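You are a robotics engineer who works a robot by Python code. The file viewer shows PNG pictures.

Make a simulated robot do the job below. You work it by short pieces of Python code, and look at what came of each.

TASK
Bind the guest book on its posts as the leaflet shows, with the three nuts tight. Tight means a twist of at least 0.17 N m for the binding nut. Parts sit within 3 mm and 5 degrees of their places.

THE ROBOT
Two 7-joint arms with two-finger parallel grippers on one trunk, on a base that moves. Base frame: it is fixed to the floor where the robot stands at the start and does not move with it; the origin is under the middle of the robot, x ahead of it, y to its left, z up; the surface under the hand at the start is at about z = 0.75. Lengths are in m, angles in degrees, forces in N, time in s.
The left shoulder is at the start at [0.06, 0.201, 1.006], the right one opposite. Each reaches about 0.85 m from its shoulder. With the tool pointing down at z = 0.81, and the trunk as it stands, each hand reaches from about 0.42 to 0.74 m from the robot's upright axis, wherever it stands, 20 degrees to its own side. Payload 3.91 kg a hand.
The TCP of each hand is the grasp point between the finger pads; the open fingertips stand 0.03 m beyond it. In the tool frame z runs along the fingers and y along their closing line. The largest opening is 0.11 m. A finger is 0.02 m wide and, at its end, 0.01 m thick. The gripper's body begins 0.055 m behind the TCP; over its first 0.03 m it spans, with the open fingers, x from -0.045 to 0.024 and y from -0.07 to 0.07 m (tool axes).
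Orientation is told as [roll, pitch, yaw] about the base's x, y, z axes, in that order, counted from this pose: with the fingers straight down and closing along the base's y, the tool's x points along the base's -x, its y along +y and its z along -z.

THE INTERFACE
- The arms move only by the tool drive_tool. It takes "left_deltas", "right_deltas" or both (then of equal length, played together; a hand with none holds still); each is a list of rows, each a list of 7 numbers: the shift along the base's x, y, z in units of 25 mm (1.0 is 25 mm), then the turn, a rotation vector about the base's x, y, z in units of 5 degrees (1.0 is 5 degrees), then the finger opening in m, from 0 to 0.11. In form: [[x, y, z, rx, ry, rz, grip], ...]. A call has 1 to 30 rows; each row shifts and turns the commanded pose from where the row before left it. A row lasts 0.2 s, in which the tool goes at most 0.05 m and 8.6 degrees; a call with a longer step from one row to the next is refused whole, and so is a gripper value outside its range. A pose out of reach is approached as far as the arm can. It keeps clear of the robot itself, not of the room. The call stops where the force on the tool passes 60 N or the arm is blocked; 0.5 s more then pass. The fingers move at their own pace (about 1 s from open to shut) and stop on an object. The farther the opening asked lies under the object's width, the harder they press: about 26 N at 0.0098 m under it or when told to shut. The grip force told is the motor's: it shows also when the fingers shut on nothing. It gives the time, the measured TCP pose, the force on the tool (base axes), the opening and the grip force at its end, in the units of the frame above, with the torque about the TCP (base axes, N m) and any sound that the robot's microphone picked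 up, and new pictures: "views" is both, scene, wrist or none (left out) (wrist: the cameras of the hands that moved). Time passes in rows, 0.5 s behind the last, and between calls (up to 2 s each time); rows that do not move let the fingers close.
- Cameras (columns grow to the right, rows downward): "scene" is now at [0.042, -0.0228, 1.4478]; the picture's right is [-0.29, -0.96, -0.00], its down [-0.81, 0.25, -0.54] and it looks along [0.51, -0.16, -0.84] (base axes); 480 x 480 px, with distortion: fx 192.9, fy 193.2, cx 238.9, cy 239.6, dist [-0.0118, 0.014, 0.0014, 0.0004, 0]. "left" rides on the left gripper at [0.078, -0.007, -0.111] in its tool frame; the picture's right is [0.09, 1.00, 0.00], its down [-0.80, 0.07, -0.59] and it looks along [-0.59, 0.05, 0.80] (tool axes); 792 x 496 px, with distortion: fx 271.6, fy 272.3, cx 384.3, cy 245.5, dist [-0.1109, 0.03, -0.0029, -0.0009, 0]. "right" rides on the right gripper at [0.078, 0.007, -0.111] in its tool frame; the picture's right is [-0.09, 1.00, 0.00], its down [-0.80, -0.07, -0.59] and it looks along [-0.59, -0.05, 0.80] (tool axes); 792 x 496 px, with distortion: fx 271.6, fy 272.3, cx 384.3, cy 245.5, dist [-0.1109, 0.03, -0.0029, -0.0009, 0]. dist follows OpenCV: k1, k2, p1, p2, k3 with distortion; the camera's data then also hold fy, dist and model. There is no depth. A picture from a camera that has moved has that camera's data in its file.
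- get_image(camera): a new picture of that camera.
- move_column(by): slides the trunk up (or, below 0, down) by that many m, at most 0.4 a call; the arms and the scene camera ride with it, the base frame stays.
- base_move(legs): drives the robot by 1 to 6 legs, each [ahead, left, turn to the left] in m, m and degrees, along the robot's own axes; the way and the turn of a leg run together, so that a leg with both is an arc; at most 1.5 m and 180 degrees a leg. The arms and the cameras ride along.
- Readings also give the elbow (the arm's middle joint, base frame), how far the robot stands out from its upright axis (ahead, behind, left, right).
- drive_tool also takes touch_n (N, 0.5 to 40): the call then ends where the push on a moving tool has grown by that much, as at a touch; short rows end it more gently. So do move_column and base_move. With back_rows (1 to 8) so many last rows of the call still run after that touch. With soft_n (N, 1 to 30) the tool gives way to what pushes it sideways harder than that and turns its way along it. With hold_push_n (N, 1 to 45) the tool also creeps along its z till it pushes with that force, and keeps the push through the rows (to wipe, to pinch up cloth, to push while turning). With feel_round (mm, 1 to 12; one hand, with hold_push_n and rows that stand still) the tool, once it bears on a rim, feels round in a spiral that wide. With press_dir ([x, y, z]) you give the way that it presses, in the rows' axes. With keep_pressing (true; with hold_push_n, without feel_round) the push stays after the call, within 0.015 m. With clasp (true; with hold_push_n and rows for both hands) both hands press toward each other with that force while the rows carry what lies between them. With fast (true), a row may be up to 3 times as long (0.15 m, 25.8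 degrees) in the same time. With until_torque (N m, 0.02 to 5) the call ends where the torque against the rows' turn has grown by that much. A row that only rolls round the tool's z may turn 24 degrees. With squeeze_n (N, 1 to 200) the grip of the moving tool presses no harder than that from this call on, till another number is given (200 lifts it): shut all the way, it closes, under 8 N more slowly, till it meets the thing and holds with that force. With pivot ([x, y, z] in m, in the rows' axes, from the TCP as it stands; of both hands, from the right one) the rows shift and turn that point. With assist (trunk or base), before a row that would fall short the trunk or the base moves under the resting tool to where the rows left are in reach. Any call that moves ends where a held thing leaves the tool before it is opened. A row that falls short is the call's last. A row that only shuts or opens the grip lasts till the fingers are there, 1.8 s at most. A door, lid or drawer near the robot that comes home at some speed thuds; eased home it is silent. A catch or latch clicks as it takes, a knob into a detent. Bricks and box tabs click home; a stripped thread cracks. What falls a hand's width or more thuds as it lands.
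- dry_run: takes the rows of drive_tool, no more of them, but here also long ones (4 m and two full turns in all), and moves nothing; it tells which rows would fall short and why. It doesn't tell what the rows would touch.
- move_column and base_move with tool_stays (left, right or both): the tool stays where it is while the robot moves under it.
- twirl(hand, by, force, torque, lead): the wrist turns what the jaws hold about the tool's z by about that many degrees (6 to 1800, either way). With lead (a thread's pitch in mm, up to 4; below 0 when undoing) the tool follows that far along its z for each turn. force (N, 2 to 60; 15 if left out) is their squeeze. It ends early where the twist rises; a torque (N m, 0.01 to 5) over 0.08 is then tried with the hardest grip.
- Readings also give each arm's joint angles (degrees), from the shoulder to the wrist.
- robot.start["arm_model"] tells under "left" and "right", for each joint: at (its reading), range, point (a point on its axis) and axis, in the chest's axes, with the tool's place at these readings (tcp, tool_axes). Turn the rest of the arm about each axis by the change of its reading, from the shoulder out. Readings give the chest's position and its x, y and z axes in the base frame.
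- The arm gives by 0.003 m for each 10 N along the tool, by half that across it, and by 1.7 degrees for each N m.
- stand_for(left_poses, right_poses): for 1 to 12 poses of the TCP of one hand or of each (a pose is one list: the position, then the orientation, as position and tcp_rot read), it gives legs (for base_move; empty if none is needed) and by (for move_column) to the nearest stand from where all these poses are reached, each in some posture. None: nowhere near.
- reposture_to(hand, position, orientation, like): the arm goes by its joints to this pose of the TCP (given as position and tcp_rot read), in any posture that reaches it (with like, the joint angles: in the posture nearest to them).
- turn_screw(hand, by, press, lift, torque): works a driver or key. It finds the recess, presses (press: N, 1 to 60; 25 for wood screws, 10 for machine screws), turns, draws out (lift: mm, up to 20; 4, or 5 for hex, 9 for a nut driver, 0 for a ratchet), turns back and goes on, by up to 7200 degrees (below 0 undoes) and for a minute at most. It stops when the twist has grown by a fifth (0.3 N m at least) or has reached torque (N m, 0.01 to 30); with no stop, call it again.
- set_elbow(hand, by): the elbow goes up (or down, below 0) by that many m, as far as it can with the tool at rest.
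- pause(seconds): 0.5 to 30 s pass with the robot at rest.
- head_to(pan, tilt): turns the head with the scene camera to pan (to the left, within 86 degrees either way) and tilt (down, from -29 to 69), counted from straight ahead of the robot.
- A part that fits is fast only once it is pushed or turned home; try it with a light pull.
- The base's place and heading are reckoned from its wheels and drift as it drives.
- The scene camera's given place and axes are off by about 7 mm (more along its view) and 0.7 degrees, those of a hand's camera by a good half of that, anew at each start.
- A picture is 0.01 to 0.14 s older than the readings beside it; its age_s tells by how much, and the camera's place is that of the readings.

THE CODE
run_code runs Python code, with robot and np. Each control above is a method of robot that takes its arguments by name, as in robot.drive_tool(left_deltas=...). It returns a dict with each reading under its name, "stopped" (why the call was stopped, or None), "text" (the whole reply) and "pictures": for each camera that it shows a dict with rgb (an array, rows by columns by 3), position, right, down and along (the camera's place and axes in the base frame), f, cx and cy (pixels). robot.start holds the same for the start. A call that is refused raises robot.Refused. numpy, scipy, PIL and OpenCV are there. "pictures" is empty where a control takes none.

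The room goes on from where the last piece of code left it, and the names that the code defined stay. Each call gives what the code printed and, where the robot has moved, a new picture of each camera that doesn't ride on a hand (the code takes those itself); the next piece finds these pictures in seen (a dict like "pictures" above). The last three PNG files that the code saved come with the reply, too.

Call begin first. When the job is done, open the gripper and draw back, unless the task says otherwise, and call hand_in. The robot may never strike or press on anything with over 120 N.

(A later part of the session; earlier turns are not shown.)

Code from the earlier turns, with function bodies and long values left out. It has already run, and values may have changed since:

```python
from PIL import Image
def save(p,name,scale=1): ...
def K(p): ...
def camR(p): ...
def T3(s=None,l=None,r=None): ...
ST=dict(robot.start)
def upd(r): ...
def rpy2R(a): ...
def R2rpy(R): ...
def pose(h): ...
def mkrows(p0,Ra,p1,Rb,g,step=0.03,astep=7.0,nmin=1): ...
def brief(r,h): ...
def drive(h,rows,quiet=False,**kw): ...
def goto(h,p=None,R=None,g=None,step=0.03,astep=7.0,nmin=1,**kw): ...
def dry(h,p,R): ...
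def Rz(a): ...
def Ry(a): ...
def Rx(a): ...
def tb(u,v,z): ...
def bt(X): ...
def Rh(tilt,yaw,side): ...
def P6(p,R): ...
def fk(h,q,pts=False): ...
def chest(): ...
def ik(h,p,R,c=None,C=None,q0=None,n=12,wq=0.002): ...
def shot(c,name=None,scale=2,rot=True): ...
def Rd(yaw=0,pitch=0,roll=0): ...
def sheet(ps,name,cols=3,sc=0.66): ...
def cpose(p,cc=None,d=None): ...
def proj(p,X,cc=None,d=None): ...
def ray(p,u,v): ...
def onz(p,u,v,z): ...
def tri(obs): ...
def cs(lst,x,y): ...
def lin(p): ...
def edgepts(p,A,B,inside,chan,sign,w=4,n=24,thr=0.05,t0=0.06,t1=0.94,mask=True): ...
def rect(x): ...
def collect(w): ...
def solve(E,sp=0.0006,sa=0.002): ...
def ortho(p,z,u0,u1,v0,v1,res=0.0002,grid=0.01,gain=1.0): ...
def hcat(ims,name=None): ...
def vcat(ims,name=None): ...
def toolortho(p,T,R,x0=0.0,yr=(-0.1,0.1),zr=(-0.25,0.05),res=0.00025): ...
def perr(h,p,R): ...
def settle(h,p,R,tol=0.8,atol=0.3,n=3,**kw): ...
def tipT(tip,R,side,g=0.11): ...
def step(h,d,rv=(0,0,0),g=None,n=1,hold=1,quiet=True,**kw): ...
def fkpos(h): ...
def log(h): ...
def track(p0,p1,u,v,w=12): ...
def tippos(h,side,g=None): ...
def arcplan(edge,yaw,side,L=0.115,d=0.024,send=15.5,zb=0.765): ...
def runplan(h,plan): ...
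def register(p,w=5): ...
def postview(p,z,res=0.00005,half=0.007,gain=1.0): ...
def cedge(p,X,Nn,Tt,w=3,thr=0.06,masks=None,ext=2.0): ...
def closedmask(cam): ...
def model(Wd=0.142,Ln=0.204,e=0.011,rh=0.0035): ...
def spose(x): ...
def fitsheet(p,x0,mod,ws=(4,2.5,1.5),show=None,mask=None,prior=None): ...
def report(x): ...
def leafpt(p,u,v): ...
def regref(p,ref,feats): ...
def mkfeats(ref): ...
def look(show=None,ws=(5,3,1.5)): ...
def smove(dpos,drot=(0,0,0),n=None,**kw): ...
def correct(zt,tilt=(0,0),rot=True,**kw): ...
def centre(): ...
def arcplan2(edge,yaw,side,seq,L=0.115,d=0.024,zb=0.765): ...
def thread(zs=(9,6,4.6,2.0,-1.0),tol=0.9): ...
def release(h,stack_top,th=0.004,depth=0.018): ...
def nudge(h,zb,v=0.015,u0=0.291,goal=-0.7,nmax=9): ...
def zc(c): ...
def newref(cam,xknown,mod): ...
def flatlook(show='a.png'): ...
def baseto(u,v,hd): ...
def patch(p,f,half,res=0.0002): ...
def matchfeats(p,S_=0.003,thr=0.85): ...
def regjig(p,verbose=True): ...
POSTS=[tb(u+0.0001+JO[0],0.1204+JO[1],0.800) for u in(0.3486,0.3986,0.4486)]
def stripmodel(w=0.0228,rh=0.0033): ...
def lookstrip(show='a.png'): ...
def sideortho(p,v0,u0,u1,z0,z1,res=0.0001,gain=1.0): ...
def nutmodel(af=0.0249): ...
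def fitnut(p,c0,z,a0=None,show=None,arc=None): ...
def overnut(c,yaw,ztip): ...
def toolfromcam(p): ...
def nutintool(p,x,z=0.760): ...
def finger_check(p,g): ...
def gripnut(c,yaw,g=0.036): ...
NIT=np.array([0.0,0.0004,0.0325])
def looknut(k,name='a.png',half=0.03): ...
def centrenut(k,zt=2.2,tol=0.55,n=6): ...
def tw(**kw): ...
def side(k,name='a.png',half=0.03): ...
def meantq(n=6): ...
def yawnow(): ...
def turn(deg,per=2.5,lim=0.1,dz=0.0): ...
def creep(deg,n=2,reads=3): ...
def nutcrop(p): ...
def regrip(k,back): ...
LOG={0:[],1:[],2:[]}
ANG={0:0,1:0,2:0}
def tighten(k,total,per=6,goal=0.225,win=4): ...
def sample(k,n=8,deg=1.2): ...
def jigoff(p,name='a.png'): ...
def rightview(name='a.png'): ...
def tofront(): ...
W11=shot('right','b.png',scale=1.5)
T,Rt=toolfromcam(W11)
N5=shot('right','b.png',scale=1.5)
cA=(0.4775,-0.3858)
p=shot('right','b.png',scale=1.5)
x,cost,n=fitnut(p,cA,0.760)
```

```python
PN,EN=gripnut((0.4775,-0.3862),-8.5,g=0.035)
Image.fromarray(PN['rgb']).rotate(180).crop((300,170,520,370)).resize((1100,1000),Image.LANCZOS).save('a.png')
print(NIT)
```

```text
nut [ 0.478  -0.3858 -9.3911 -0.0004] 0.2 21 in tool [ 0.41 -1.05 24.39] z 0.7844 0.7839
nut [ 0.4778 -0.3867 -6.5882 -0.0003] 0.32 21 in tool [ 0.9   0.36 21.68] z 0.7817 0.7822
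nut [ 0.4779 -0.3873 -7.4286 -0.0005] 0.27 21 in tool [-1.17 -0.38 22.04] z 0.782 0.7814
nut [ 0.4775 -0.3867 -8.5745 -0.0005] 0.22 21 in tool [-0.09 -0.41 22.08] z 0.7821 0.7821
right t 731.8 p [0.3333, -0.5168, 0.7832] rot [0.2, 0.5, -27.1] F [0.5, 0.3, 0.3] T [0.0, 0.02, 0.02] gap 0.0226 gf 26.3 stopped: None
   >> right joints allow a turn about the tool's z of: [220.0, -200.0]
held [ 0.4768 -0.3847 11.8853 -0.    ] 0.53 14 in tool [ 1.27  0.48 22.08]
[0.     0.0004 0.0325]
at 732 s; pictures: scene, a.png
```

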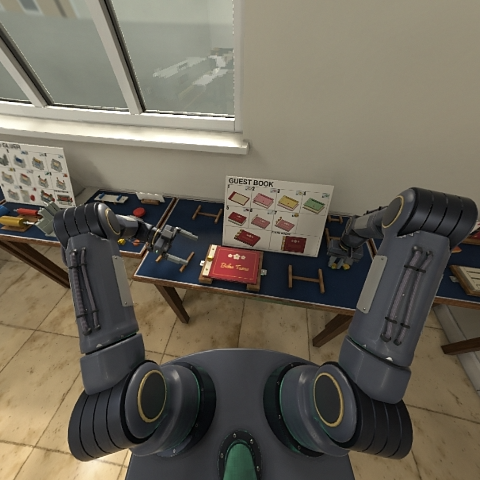

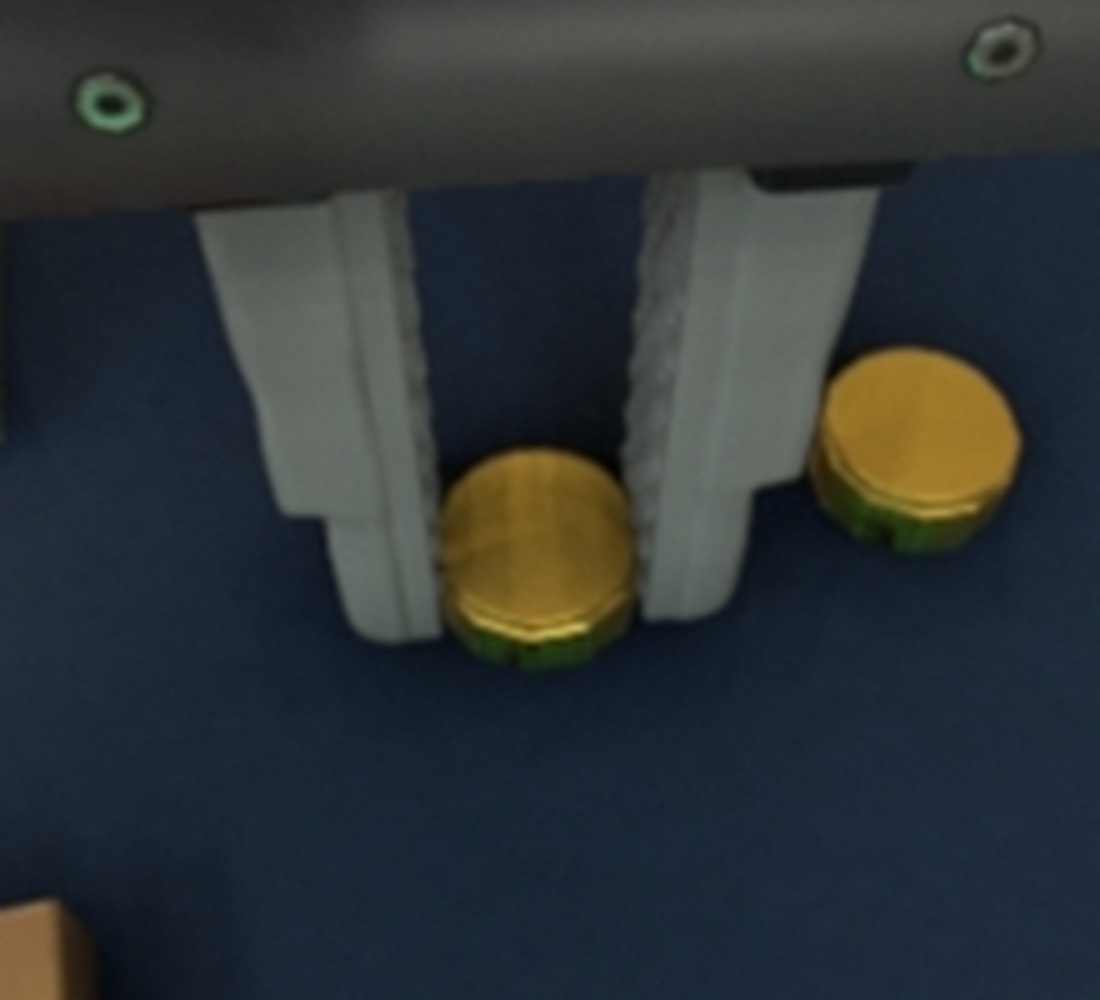

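```python
step('right',(0,0,20),n=3)
goto('right',tb(0.44,-0.38,0.87),Rd(0),step=0.02,quiet=True)
goto('right',tb(0.38,-0.1,0.87),Rd(0),step=0.03,quiet=True)
goto('right',POSTS[0]*[1,1,0]+[0,0,0.87],Rd(0),step=0.03,quiet=True)
goto('right',POSTS[0]*[1,1,0]+tb(0.001,0.003,0.842),Rd(0),step=0.008,touch_n=3)
NIT=np.array([0.0006,0.0004,0.0325])
b,p,l=looknut(0);regjig(p)
```

```text
right t 740.8 p [0.3751, 0.006, 0.8413] rot [0.1, 0.1, -18.3] F [-0.5, 0.2, 0.1] T [-0.02, 0.0, -0.02] gap 0.0226 gf 26.0 stopped: None
   >> right joints allow a turn about the tool's z of: [150.0, -250.0]
nut bottom - post mm [2.94 0.39 8.98] tilt [-0.11  0.32] tcp read [ 4.3  1.4 41.3] F [-0.5, 0.2, 0.1]
  regjig [1, 2, 3, 4, 5, 6, 7, 8, 14, 15, 16, 17] res 0.05 [-1.8 -2.  -1.2 -0.1 -0.6  8.2]
at 741 s; pictures: scene, a.png
```

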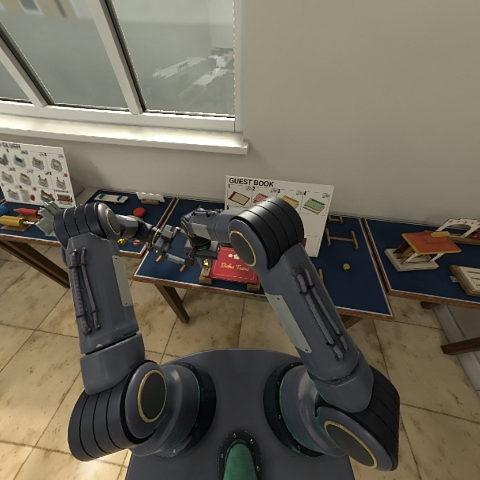

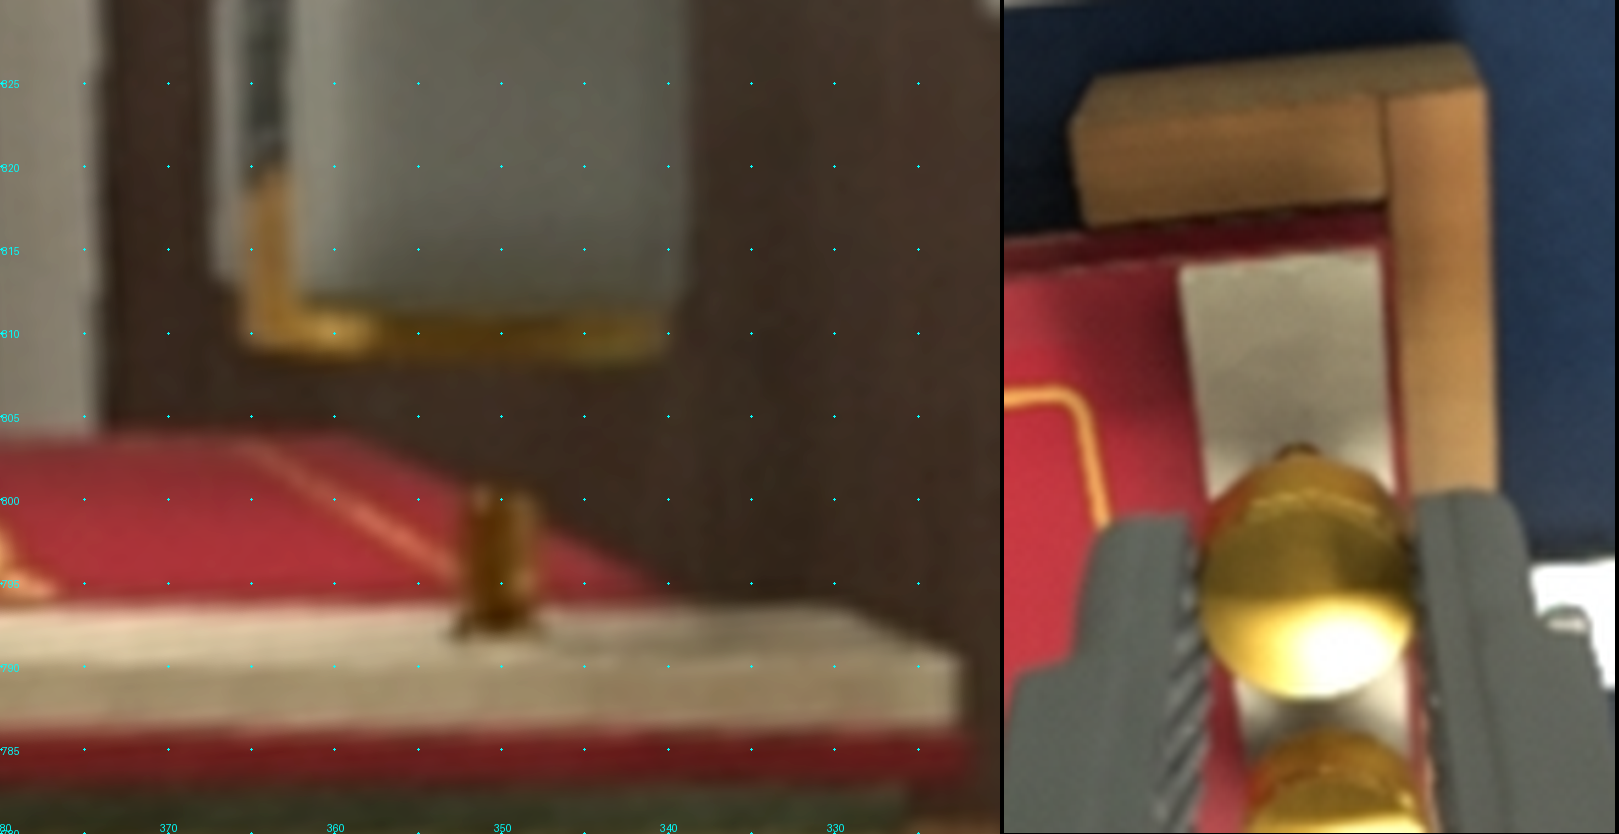

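```python
b=centrenut(0)
```

```text
nut bottom - post mm [2.97 0.4  8.96] tilt [-0.1   0.31] tcp read [ 4.3  1.4 41.3] F [-0.5, 0.2, 0.1]
nut bottom - post mm [-1.01  0.75  4.  ] tilt [-0.15  0.22] tcp read [ 0.1  2.5 35.6] F [0.3, 0.6, -0.8]
nut bottom - post mm [0.46 0.68 2.09] tilt [-0.15  0.34] tcp read [ 1.4  2.2 34.1] F [0.8, 1.2, -1.3]
nut bottom - post mm [0.33 0.56 1.39] tilt [-0.08  0.33] tcp read [ 1.8  1.4 33.4] F [0.7, 0.9, -0.7]
nut bottom - post mm [ 0.67 -0.81  2.05] tilt [-0.12  0.26] tcp read [ 2.1  0.2 33.2] F [0.8, -0.1, -0.5]
nut bottom - post mm [0.23 1.2  2.  ] tilt [-0.11  0.22] tcp read [ 0.9  2.6 35. ] F [-0.8, -0.6, 0.0]
nut bottom - post mm [-0.51  0.23  2.71] tilt [-0.04  0.29] tcp read [ 0.4  1.8 35.1] F [-0.1, -0.6, -0.7]
at 745 s; pictures: scene, a.png
```

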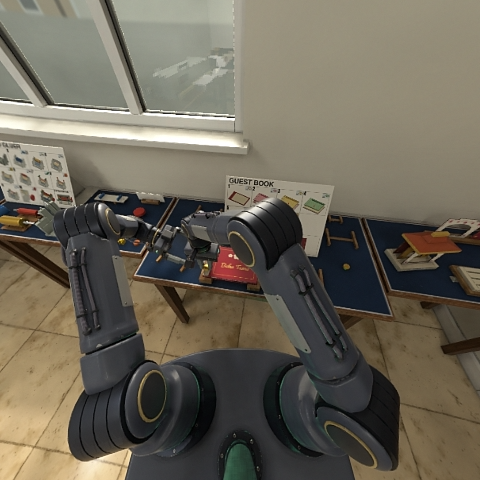

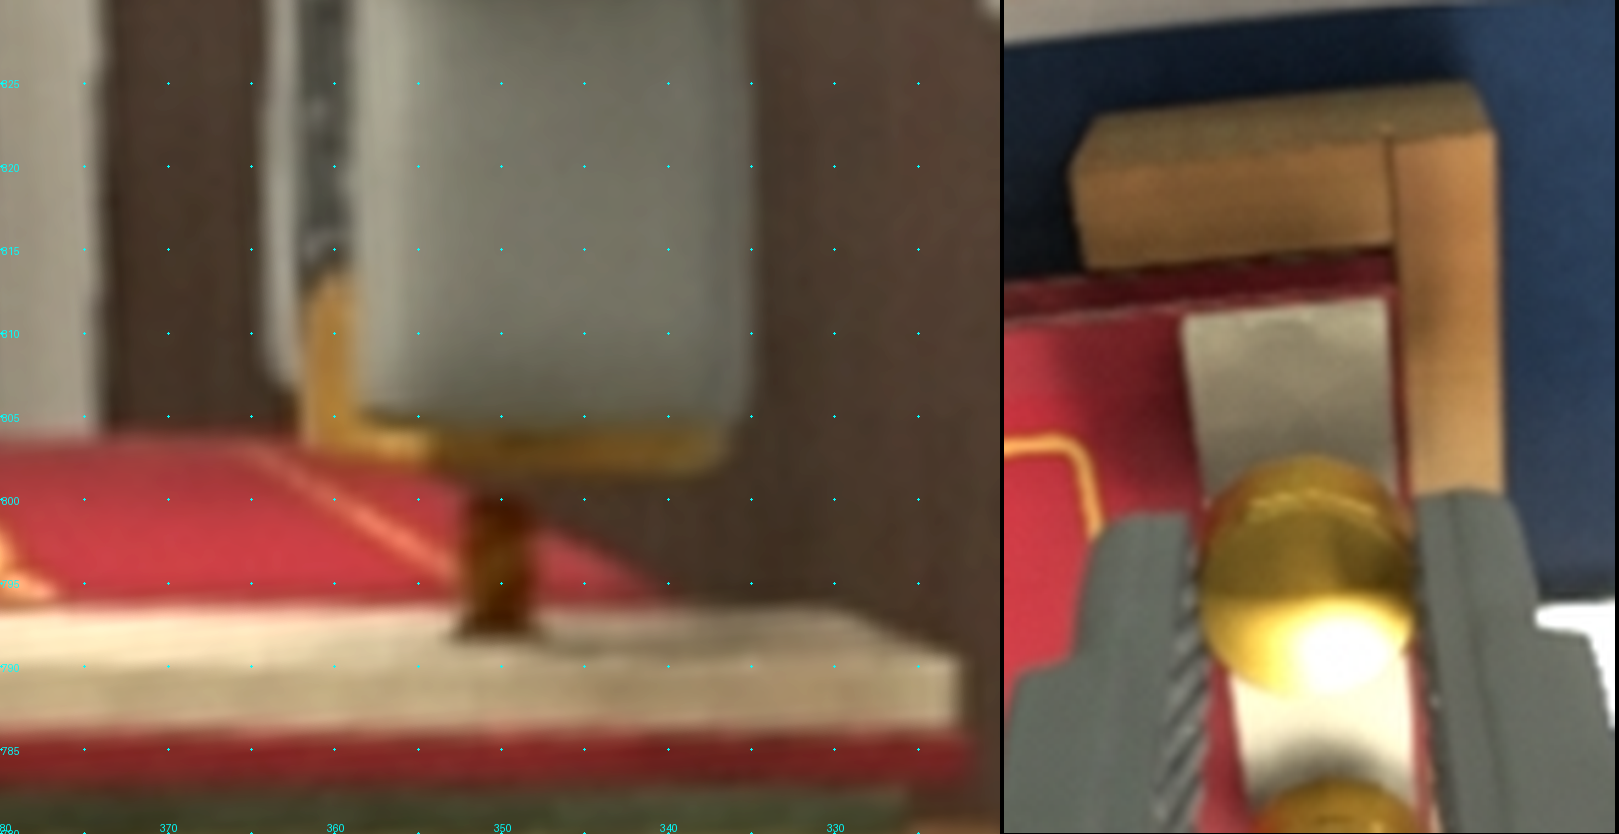

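```python
step('right',(0.7,-0.2,-2.5),n=4,hold=1,touch_n=3)
b,p,l=looknut(0)
step('right',(-b[0]*0.7,-b[1]*0.7,-7),n=10,hold=0,touch_n=3,quiet=False)
b,p,l=looknut(0)
```

```text
nut bottom - post mm [-0.46 -0.06  0.63] tilt [-0.09  0.34] tcp read [ 1.1 -0.1 33.6] F [0.8, 0.2, -0.3]
right t 748.9 p [0.3706, 0.0071, 0.827] rot [0.1, 0.1, -18.3] F [0.4, 0.3, -1.4] T [0.01, 0.04, -0.01] gap 0.0226 gf 26.1 stopped: stopped in row 10 (right hand): the force on the tool changed by as much as was asked; the commanded pose now lies on the row's line, as far along as the tool got
   >> right joints allow a turn about the tool's z of: [150.0, -250.0] | stopped in row 10 (right hand): the force on the tool changed by as much as was asked; the commanded pose now lies on the row's line, as far along as the tool got
nut bottom - post mm [-0.01 -0.2  -5.33] tilt [-0.05  0.32] tcp read [-0.3  1.  27. ] F [0.4, 0.3, -1.4]
at 749 s; pictures: scene, a.png
```

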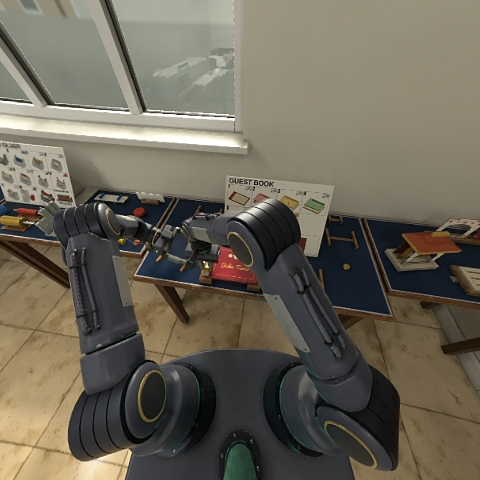

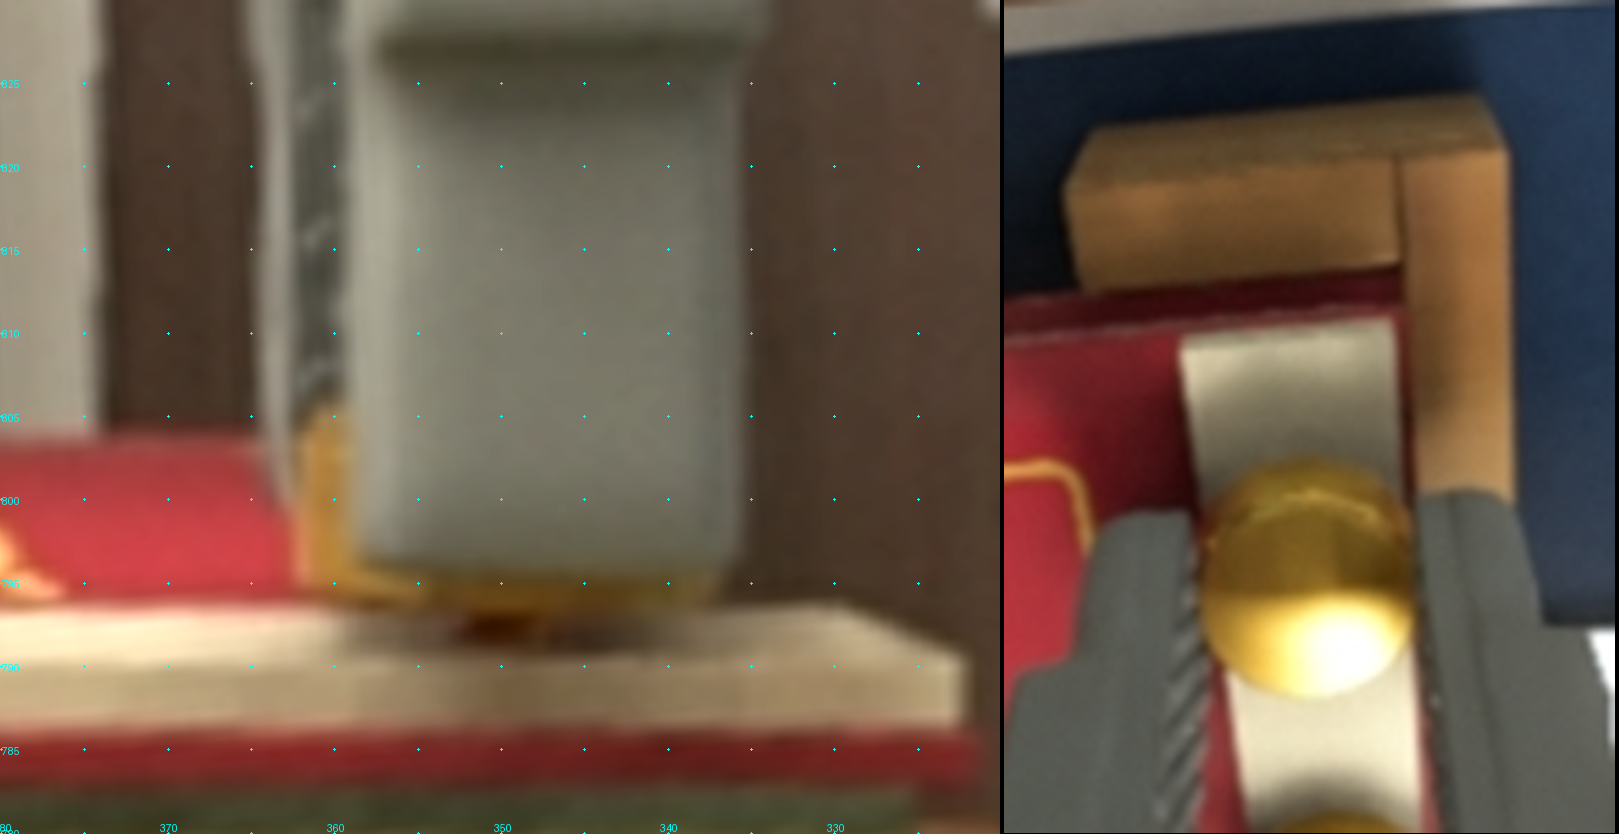

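```python
r=tw(by=360,force=15,lead=0.8)
side(0)
```

```text
right t 774.0 p [0.3704, 0.0073, 0.8271] rot [-0.2, 0.3, -18.8] F [0.6, 0.0, 0.1] T [0.03, 0.0, 0.01] gap 0.036 gf 0.0 stopped: None
   >> fingers rolled: 360.0 | strokes: 4
   q7 51.3 tcp [0.3495 0.1227 0.8271] ['left_mean force', 'right_mean force', 'fingers rolled', 'strokes']
at 774 s; pictures: scene, a.png
```

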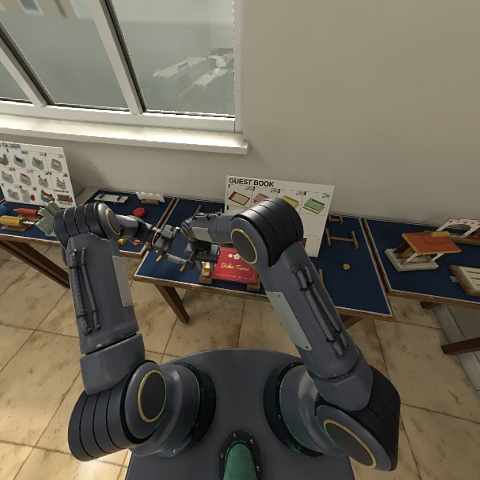

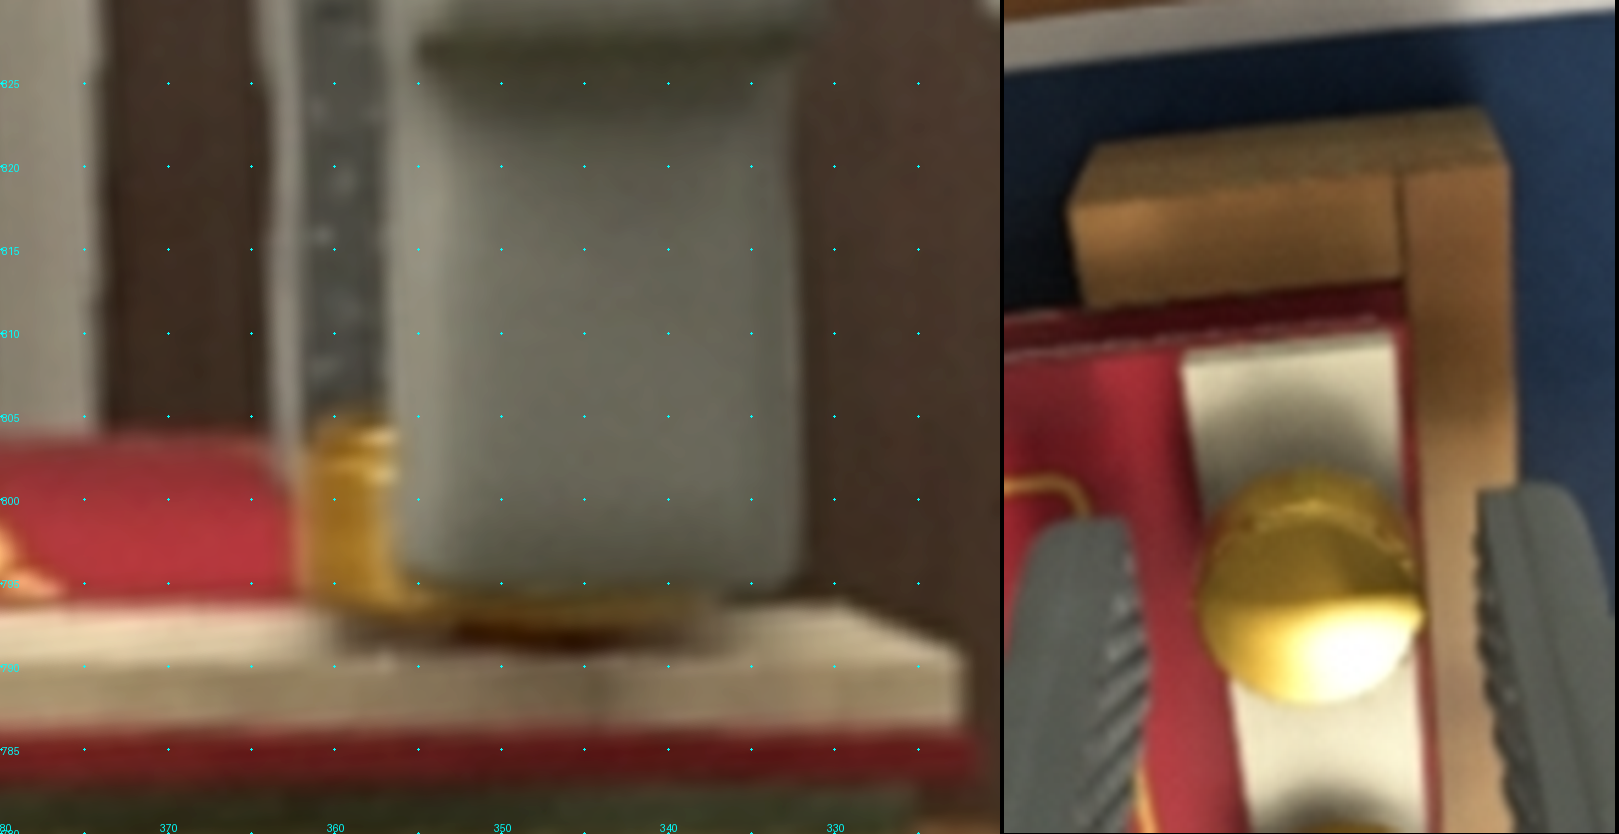

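```python
r=tw(by=720,force=15,lead=1.0)
side(0)
```

```text
right t 820.9 p [0.3691, 0.0084, 0.8247] rot [-0.5, 1.0, -18.7] F [0.7, 0.3, -0.6] T [0.02, 0.03, 0.0] gap 0.0355 gf 0.1 stopped: None
   >> fingers rolled: 720.0 | strokes: 6
   q7 52.5 tcp [0.348  0.1234 0.8247] ['left_mean force', 'right_mean force', 'fingers rolled', 'strokes']
at 821 s; pictures: scene, a.png
```

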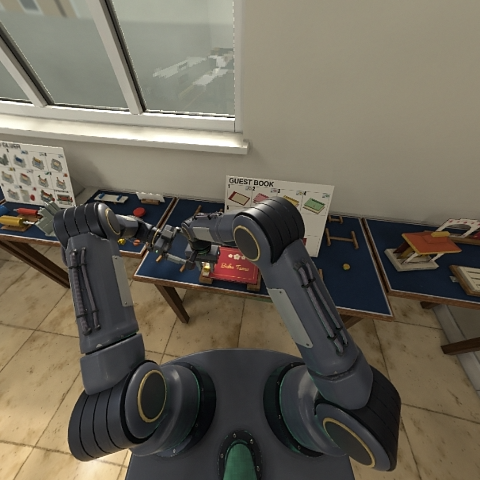

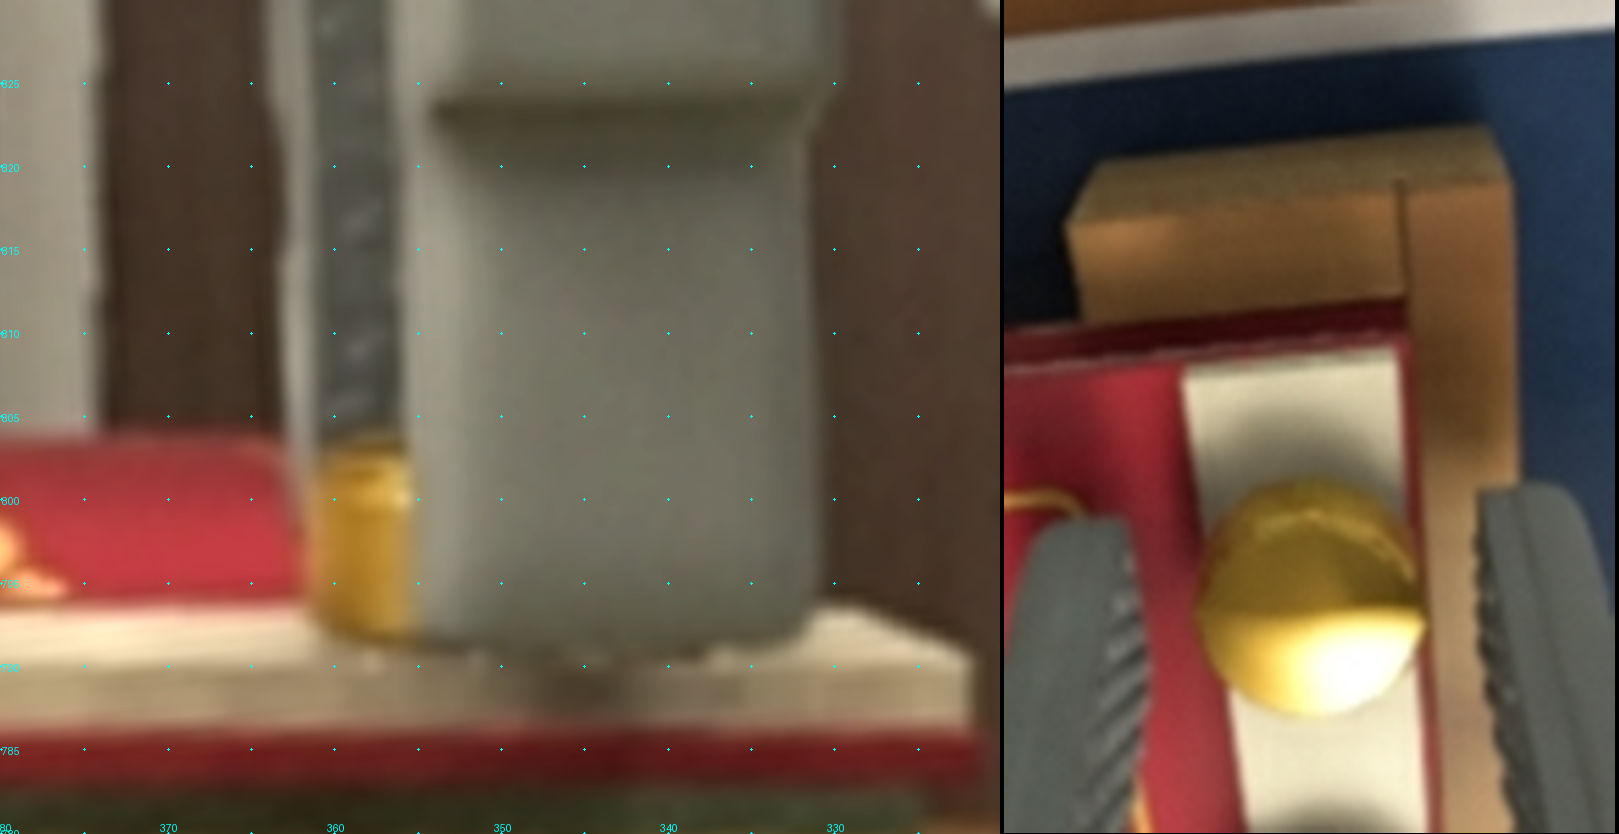

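```python
print({k:len(v) for k,v in LOG.items()} if isinstance(LOG,dict) else [len(v) for v in LOG],ANG)
print([(round(a),t) for a,t in LOG[1]])
ANG[0]=0;LOG[0]=[]
regrip(0,90)
tighten(0,90)
```

```text
{0: 0, 1: 10, 2: 0} {0: 0, 1: np.float64(68.99999999999997), 2: 0}
[(6, 0.18), (12, 0.13), (18, 0.05), (24, -0.05), (30, 0.13), (36, 0.22), (42, 0.24), (48, 0.19), (54, 0.21), (60, 0.27)]
  regrip 10 off [ 0.5 -1.4] z 0.8245 tilt [ 0.1 -0.9]
  regrip 1 off [0.2 1.8] z 0.8255 tilt [ 0.2 -0.2]
  gap 0.0224 F [0.8, -1.0, 0.0] T [0.02, -0.03, -0.01] yaw 89.6
[(6, 0.02), (12, 0.02), (18, 0.02), (24, 0.05), (30, 0.01), (36, 0.06), (42, 0.04), (48, 0.04), (54, 0.01), (60, 0.01), (66, 0.0), (72, 0.01), (78, 0.03), (84, 0.03), (90, 0.02)] F [-2.7, -3.3, 0.0] gap 0.0224 yaw -0
at 839 s; pictures: scene
```

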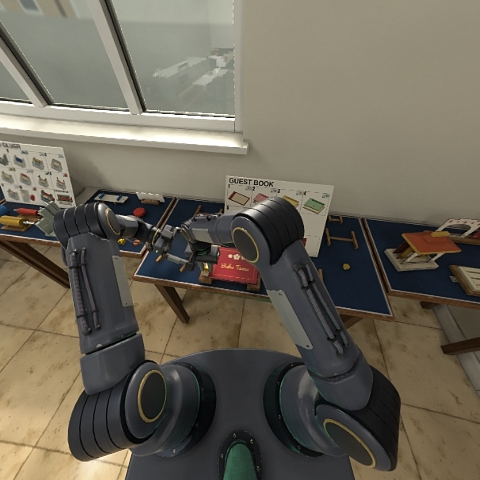

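```python
tighten(0,48)
regrip(0,90)
tighten(0,90)
```

```text
[(6, 0.02), (12, 0.02), (18, 0.02), (24, 0.05), (30, 0.01), (36, 0.06), (42, 0.04), (48, 0.04), (54, 0.01), (60, 0.01), (66, 0.0), (72, 0.01), (78, 0.03), (84, 0.03), (90, 0.02), (96, 0.02), (102, 0.03), (108, 0.0), (114, 0.01), (120, 0.01), (126, 0.03), (132, 0.0), (138, 0.01)] F [-2.5, -3.2, -0.8] gap 0.0224 yaw -48
  regrip 15 off [ 0.9 -0.6] z 0.8238 tilt [ 0.2 -0.1]
  regrip 15 off [-0.6  0.1] z 0.8246 tilt [ 0.2 -0.1]
  gap 0.0226 F [-0.9, -4.1, -0.2] T [-0.03, -0.04, 0.03] yaw 41.4
[(84, 0.03), (90, 0.02), (96, 0.02), (102, 0.03), (108, 0.0), (114, 0.01), (120, 0.01), (126, 0.03), (132, 0.0), (138, 0.01), (143, 0.04), (149, 0.04), (155, 0.01), (162, 0.04), (168, 0.01), (173, 0.03), (180, -0.01), (185, 0.04), (192, 0.03), (197, 0.02), (204, 0.03), (210, 0.07), (216, 0.05), (222, 0.04), (228, 0.05)] F [1.0, -3.4, -1.1] gap 0.0226 yaw -48
at 864 s; pictures: scene
```

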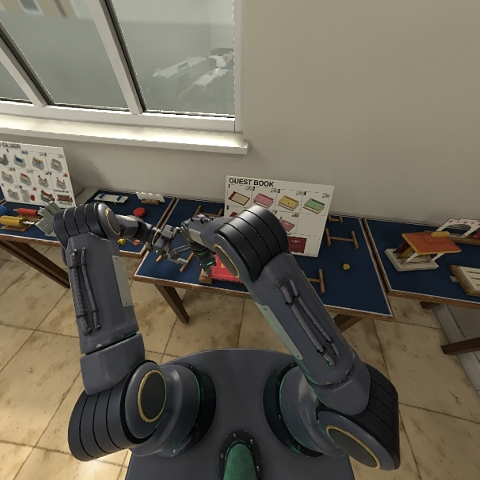

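```python
regrip(0,90)
tighten(0,90)
side(0)
```

```text
regrip 15 off [-0.4 -0.7] z 0.8248 tilt [ 0.1 -0.1]
  gap 0.0224 F [-0.2, -0.1, 0.7] T [-0.06, 0.03, -0.01] yaw 41.6
[(173, 0.03), (180, -0.01), (185, 0.04), (192, 0.03), (197, 0.02), (204, 0.03), (210, 0.07), (216, 0.05), (222, 0.04), (228, 0.05), (234, 0.04), (239, 0.06), (245, 0.04), (251, 0.08), (257, 0.09), (263, 0.11), (269, 0.11), (275, 0.1), (281, 0.12), (287, 0.16), (293, 0.13), (299, 0.12), (305, 0.15), (311, 0.15), (317, 0.16)] F [0.0, -3.6, -0.9] gap 0.0223 yaw -48
at 881 s; pictures: scene, a.png
```

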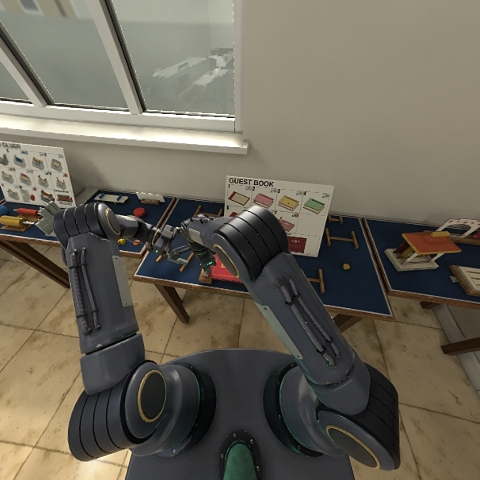

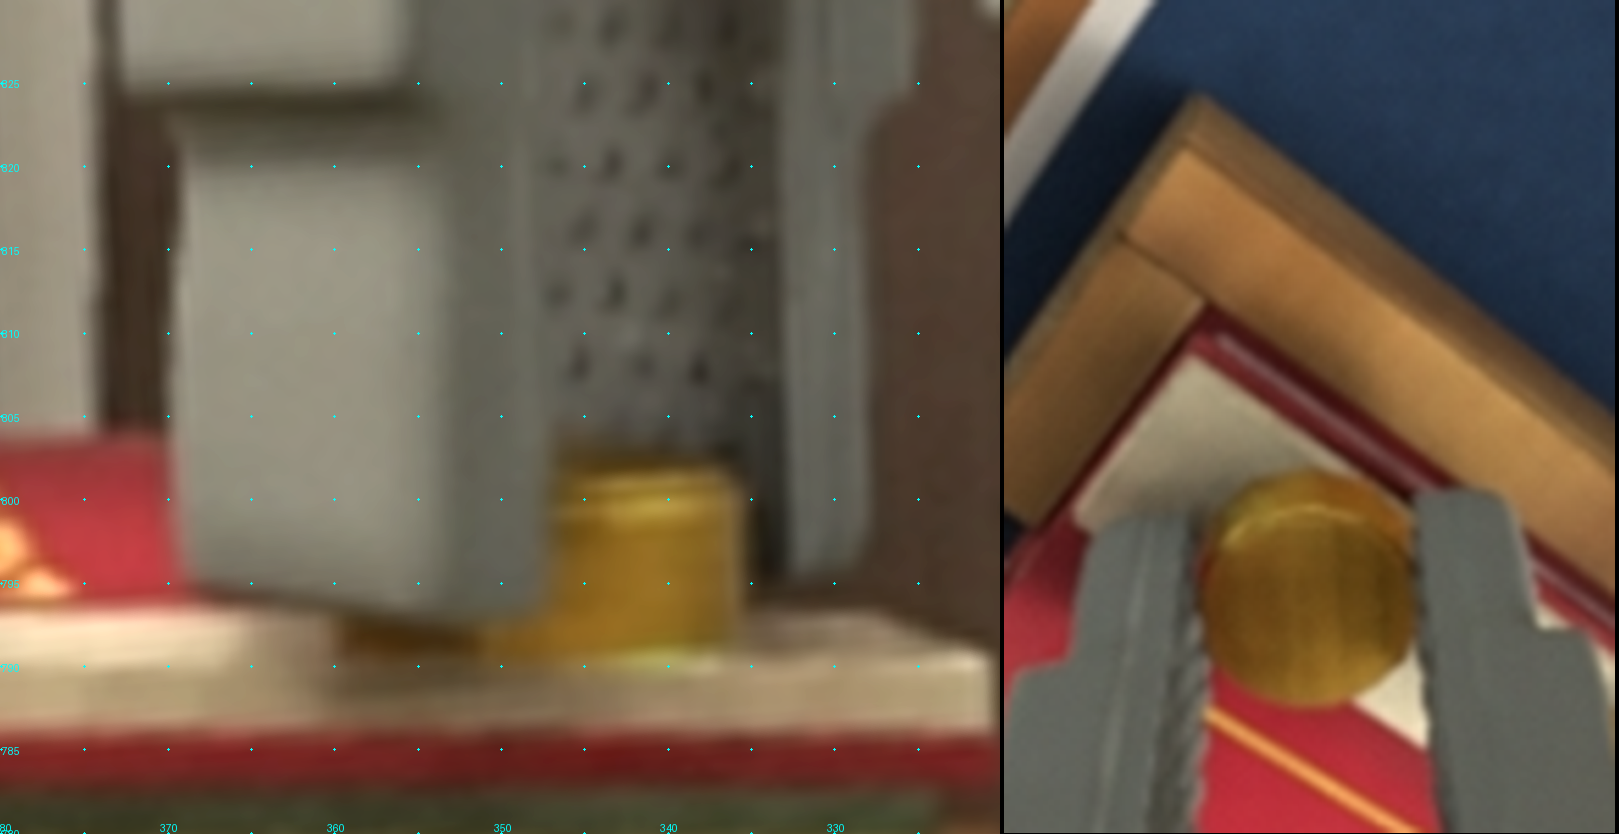

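```python
regrip(0,90)
tighten(0,54,goal=0.22)
m0=sample(0)
```

```text
regrip 15 off [-0.7  0.6] z 0.8247 tilt [0.2 0.1]
  gap 0.0227 F [0.9, -2.5, 0.1] T [-0.03, -0.03, 0.03] yaw 41.8
goal
[(197, 0.02), (204, 0.03), (210, 0.07), (216, 0.05), (222, 0.04), (228, 0.05), (234, 0.04), (239, 0.06), (245, 0.04), (251, 0.08), (257, 0.09), (263, 0.11), (269, 0.11), (275, 0.1), (281, 0.12), (287, 0.16), (293, 0.13), (299, 0.12), (305, 0.15), (311, 0.15), (317, 0.16), (323, 0.25), (329, 0.18), (335, 0.21), (341, 0.24)] F [0.2, -2.6, 0.9] gap 0.0227 yaw 18
[0.21, 0.2, 0.21, 0.25, 0.23, 0.23, 0.23, 0.26] mean 0.227 +- 0.007 [0.0227, 0.0227, 0.0227, 0.0227, 0.0227, 0.0227, 0.0227, 0.0227] F [2.3, -4.5, 1.9]
at 894 s; pictures: scene
```

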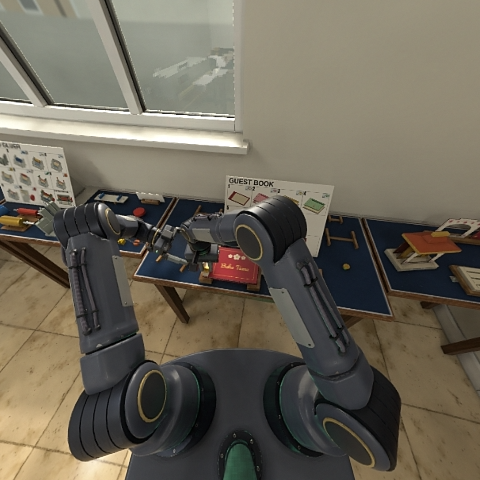

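```python
m0=sample(0,n=7,deg=1.1)
step('right',(0,0,0),g=0.036,hold=3)
print(ST['right_torque'],ST['right_ft_force'])
step('right',(0,0,25),n=4)
goto('right',tb(0.39,0.09,0.875),Rd(0),g=0.06,quiet=True)
p=shot('right','b.png',scale=1.5);l=shot('left')
sideortho(l,0.133,0.305,0.495,0.765,0.81,res=0.00012,gain=1.4).save('a.png')
```

```text
[0.27, 0.24, 0.24, 0.23, 0.23, 0.28, 0.25] mean 0.249 +- 0.007 [0.0227, 0.0225, 0.0226, 0.0226, 0.0226, 0.0226, 0.0226] F [1.0, -0.5, -0.2]
[-0.01, 0.0, 0.0] [-0.4, 0.9, 0.6]
at 902 s; pictures: scene, b.png, a.png
```

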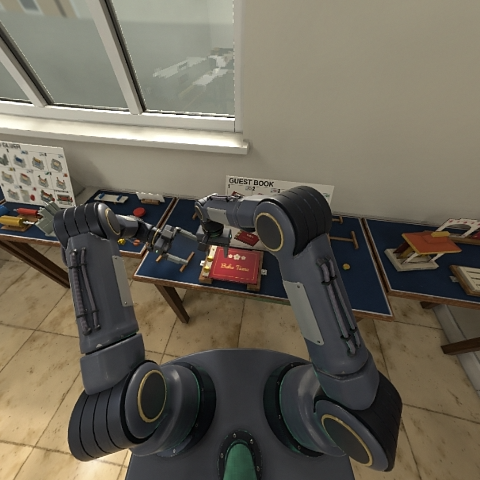

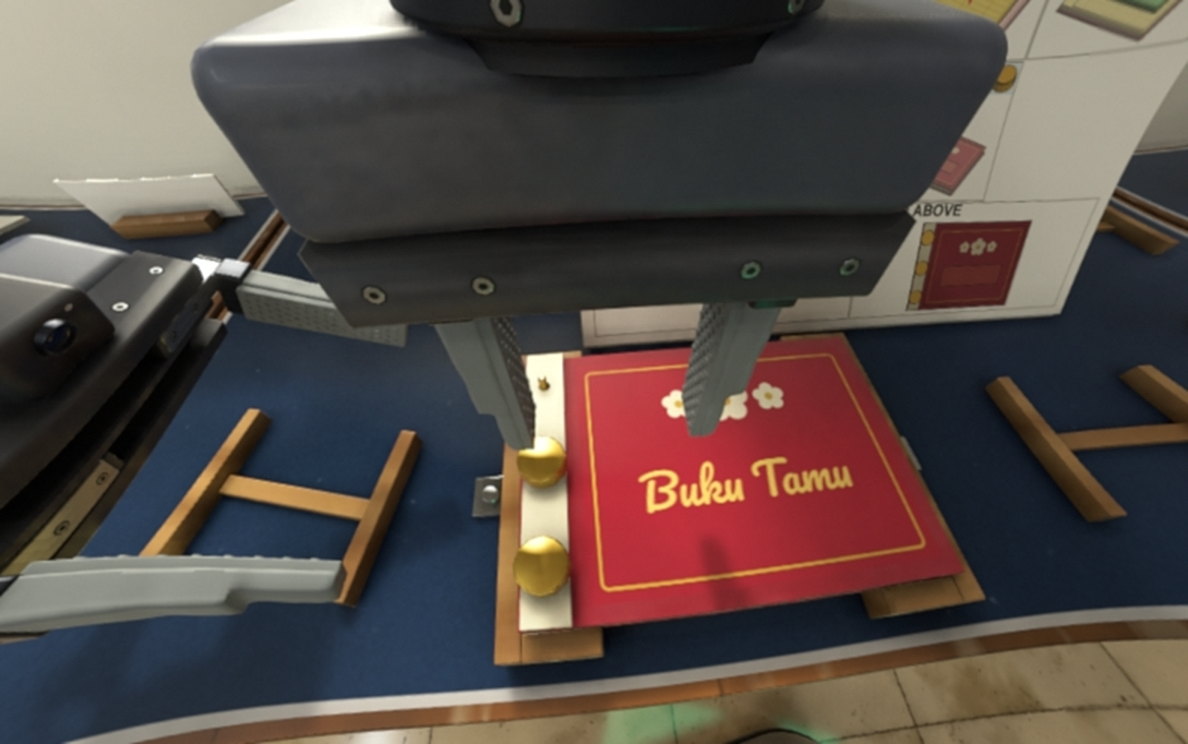

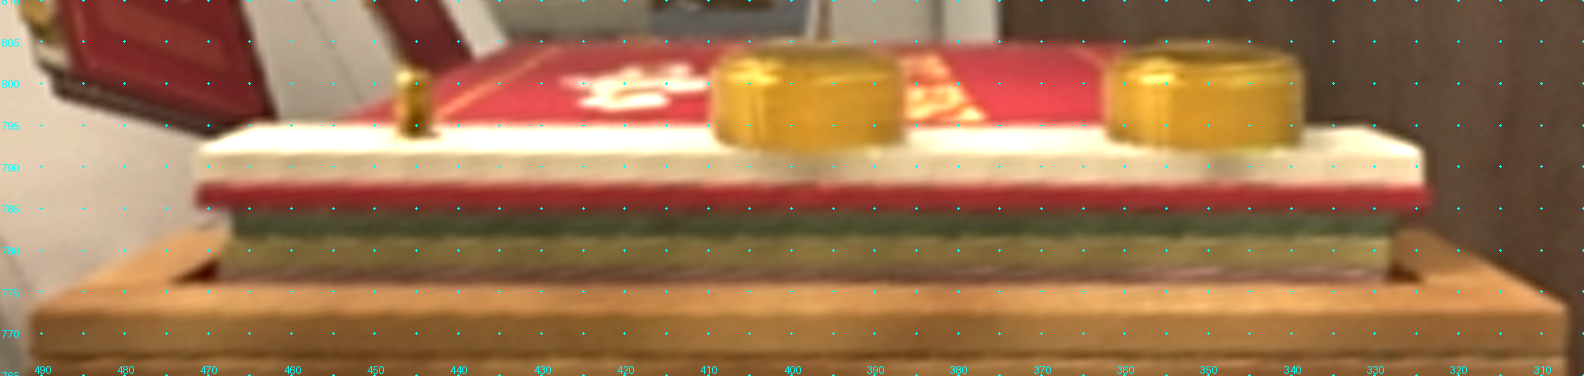

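```python
goto('right',tb(0.44,0.105,0.865),Rd(0),g=0.08,quiet=True)
W12=shot('right');regjig(W12)
vcat([postview(W12,0.800,res=0.00004,half=0.009),postview(W12,0.7922,res=0.00004,half=0.009)],'a.png')
goto('right',tb(0.43,0.05,0.885),Rd(0),g=0.04,quiet=True)
goto('right',tb(0.43,-0.40,0.885),Rd(-8.5),g=0.04,quiet=True)
goto('right',tb(0.465,-0.435,0.85),Rd(-8.5),g=0.04,step=0.015,touch_n=4)
N6=shot('right','b.png',scale=1.5)
print(fitnut(N6,(0.4812,-0.4353),0.760))
```

```text
regjig [0, 1, 2, 3, 4, 5, 6, 7, 8, 9, 10, 13, 14, 15, 16, 17] res 0.05 [-2.1  1.6  0.6  0.3 -1.8 11.4]
right t 911.4 p [0.3039, -0.5604, 0.8479] rot [0.2, 0.1, -26.8] F [0.1, 0.1, -0.6] T [-0.01, -0.01, -0.01] gap 0.0397 gf 0.1 stopped: None
   >> right joints allow a turn about the tool's z of: [220.0, -190.0]
(array([ 0.482 , -0.436 , -5.6501, -0.0002]), np.float64(0.12397047964563221), 21)
at 911 s; pictures: scene, a.png, b.png
```

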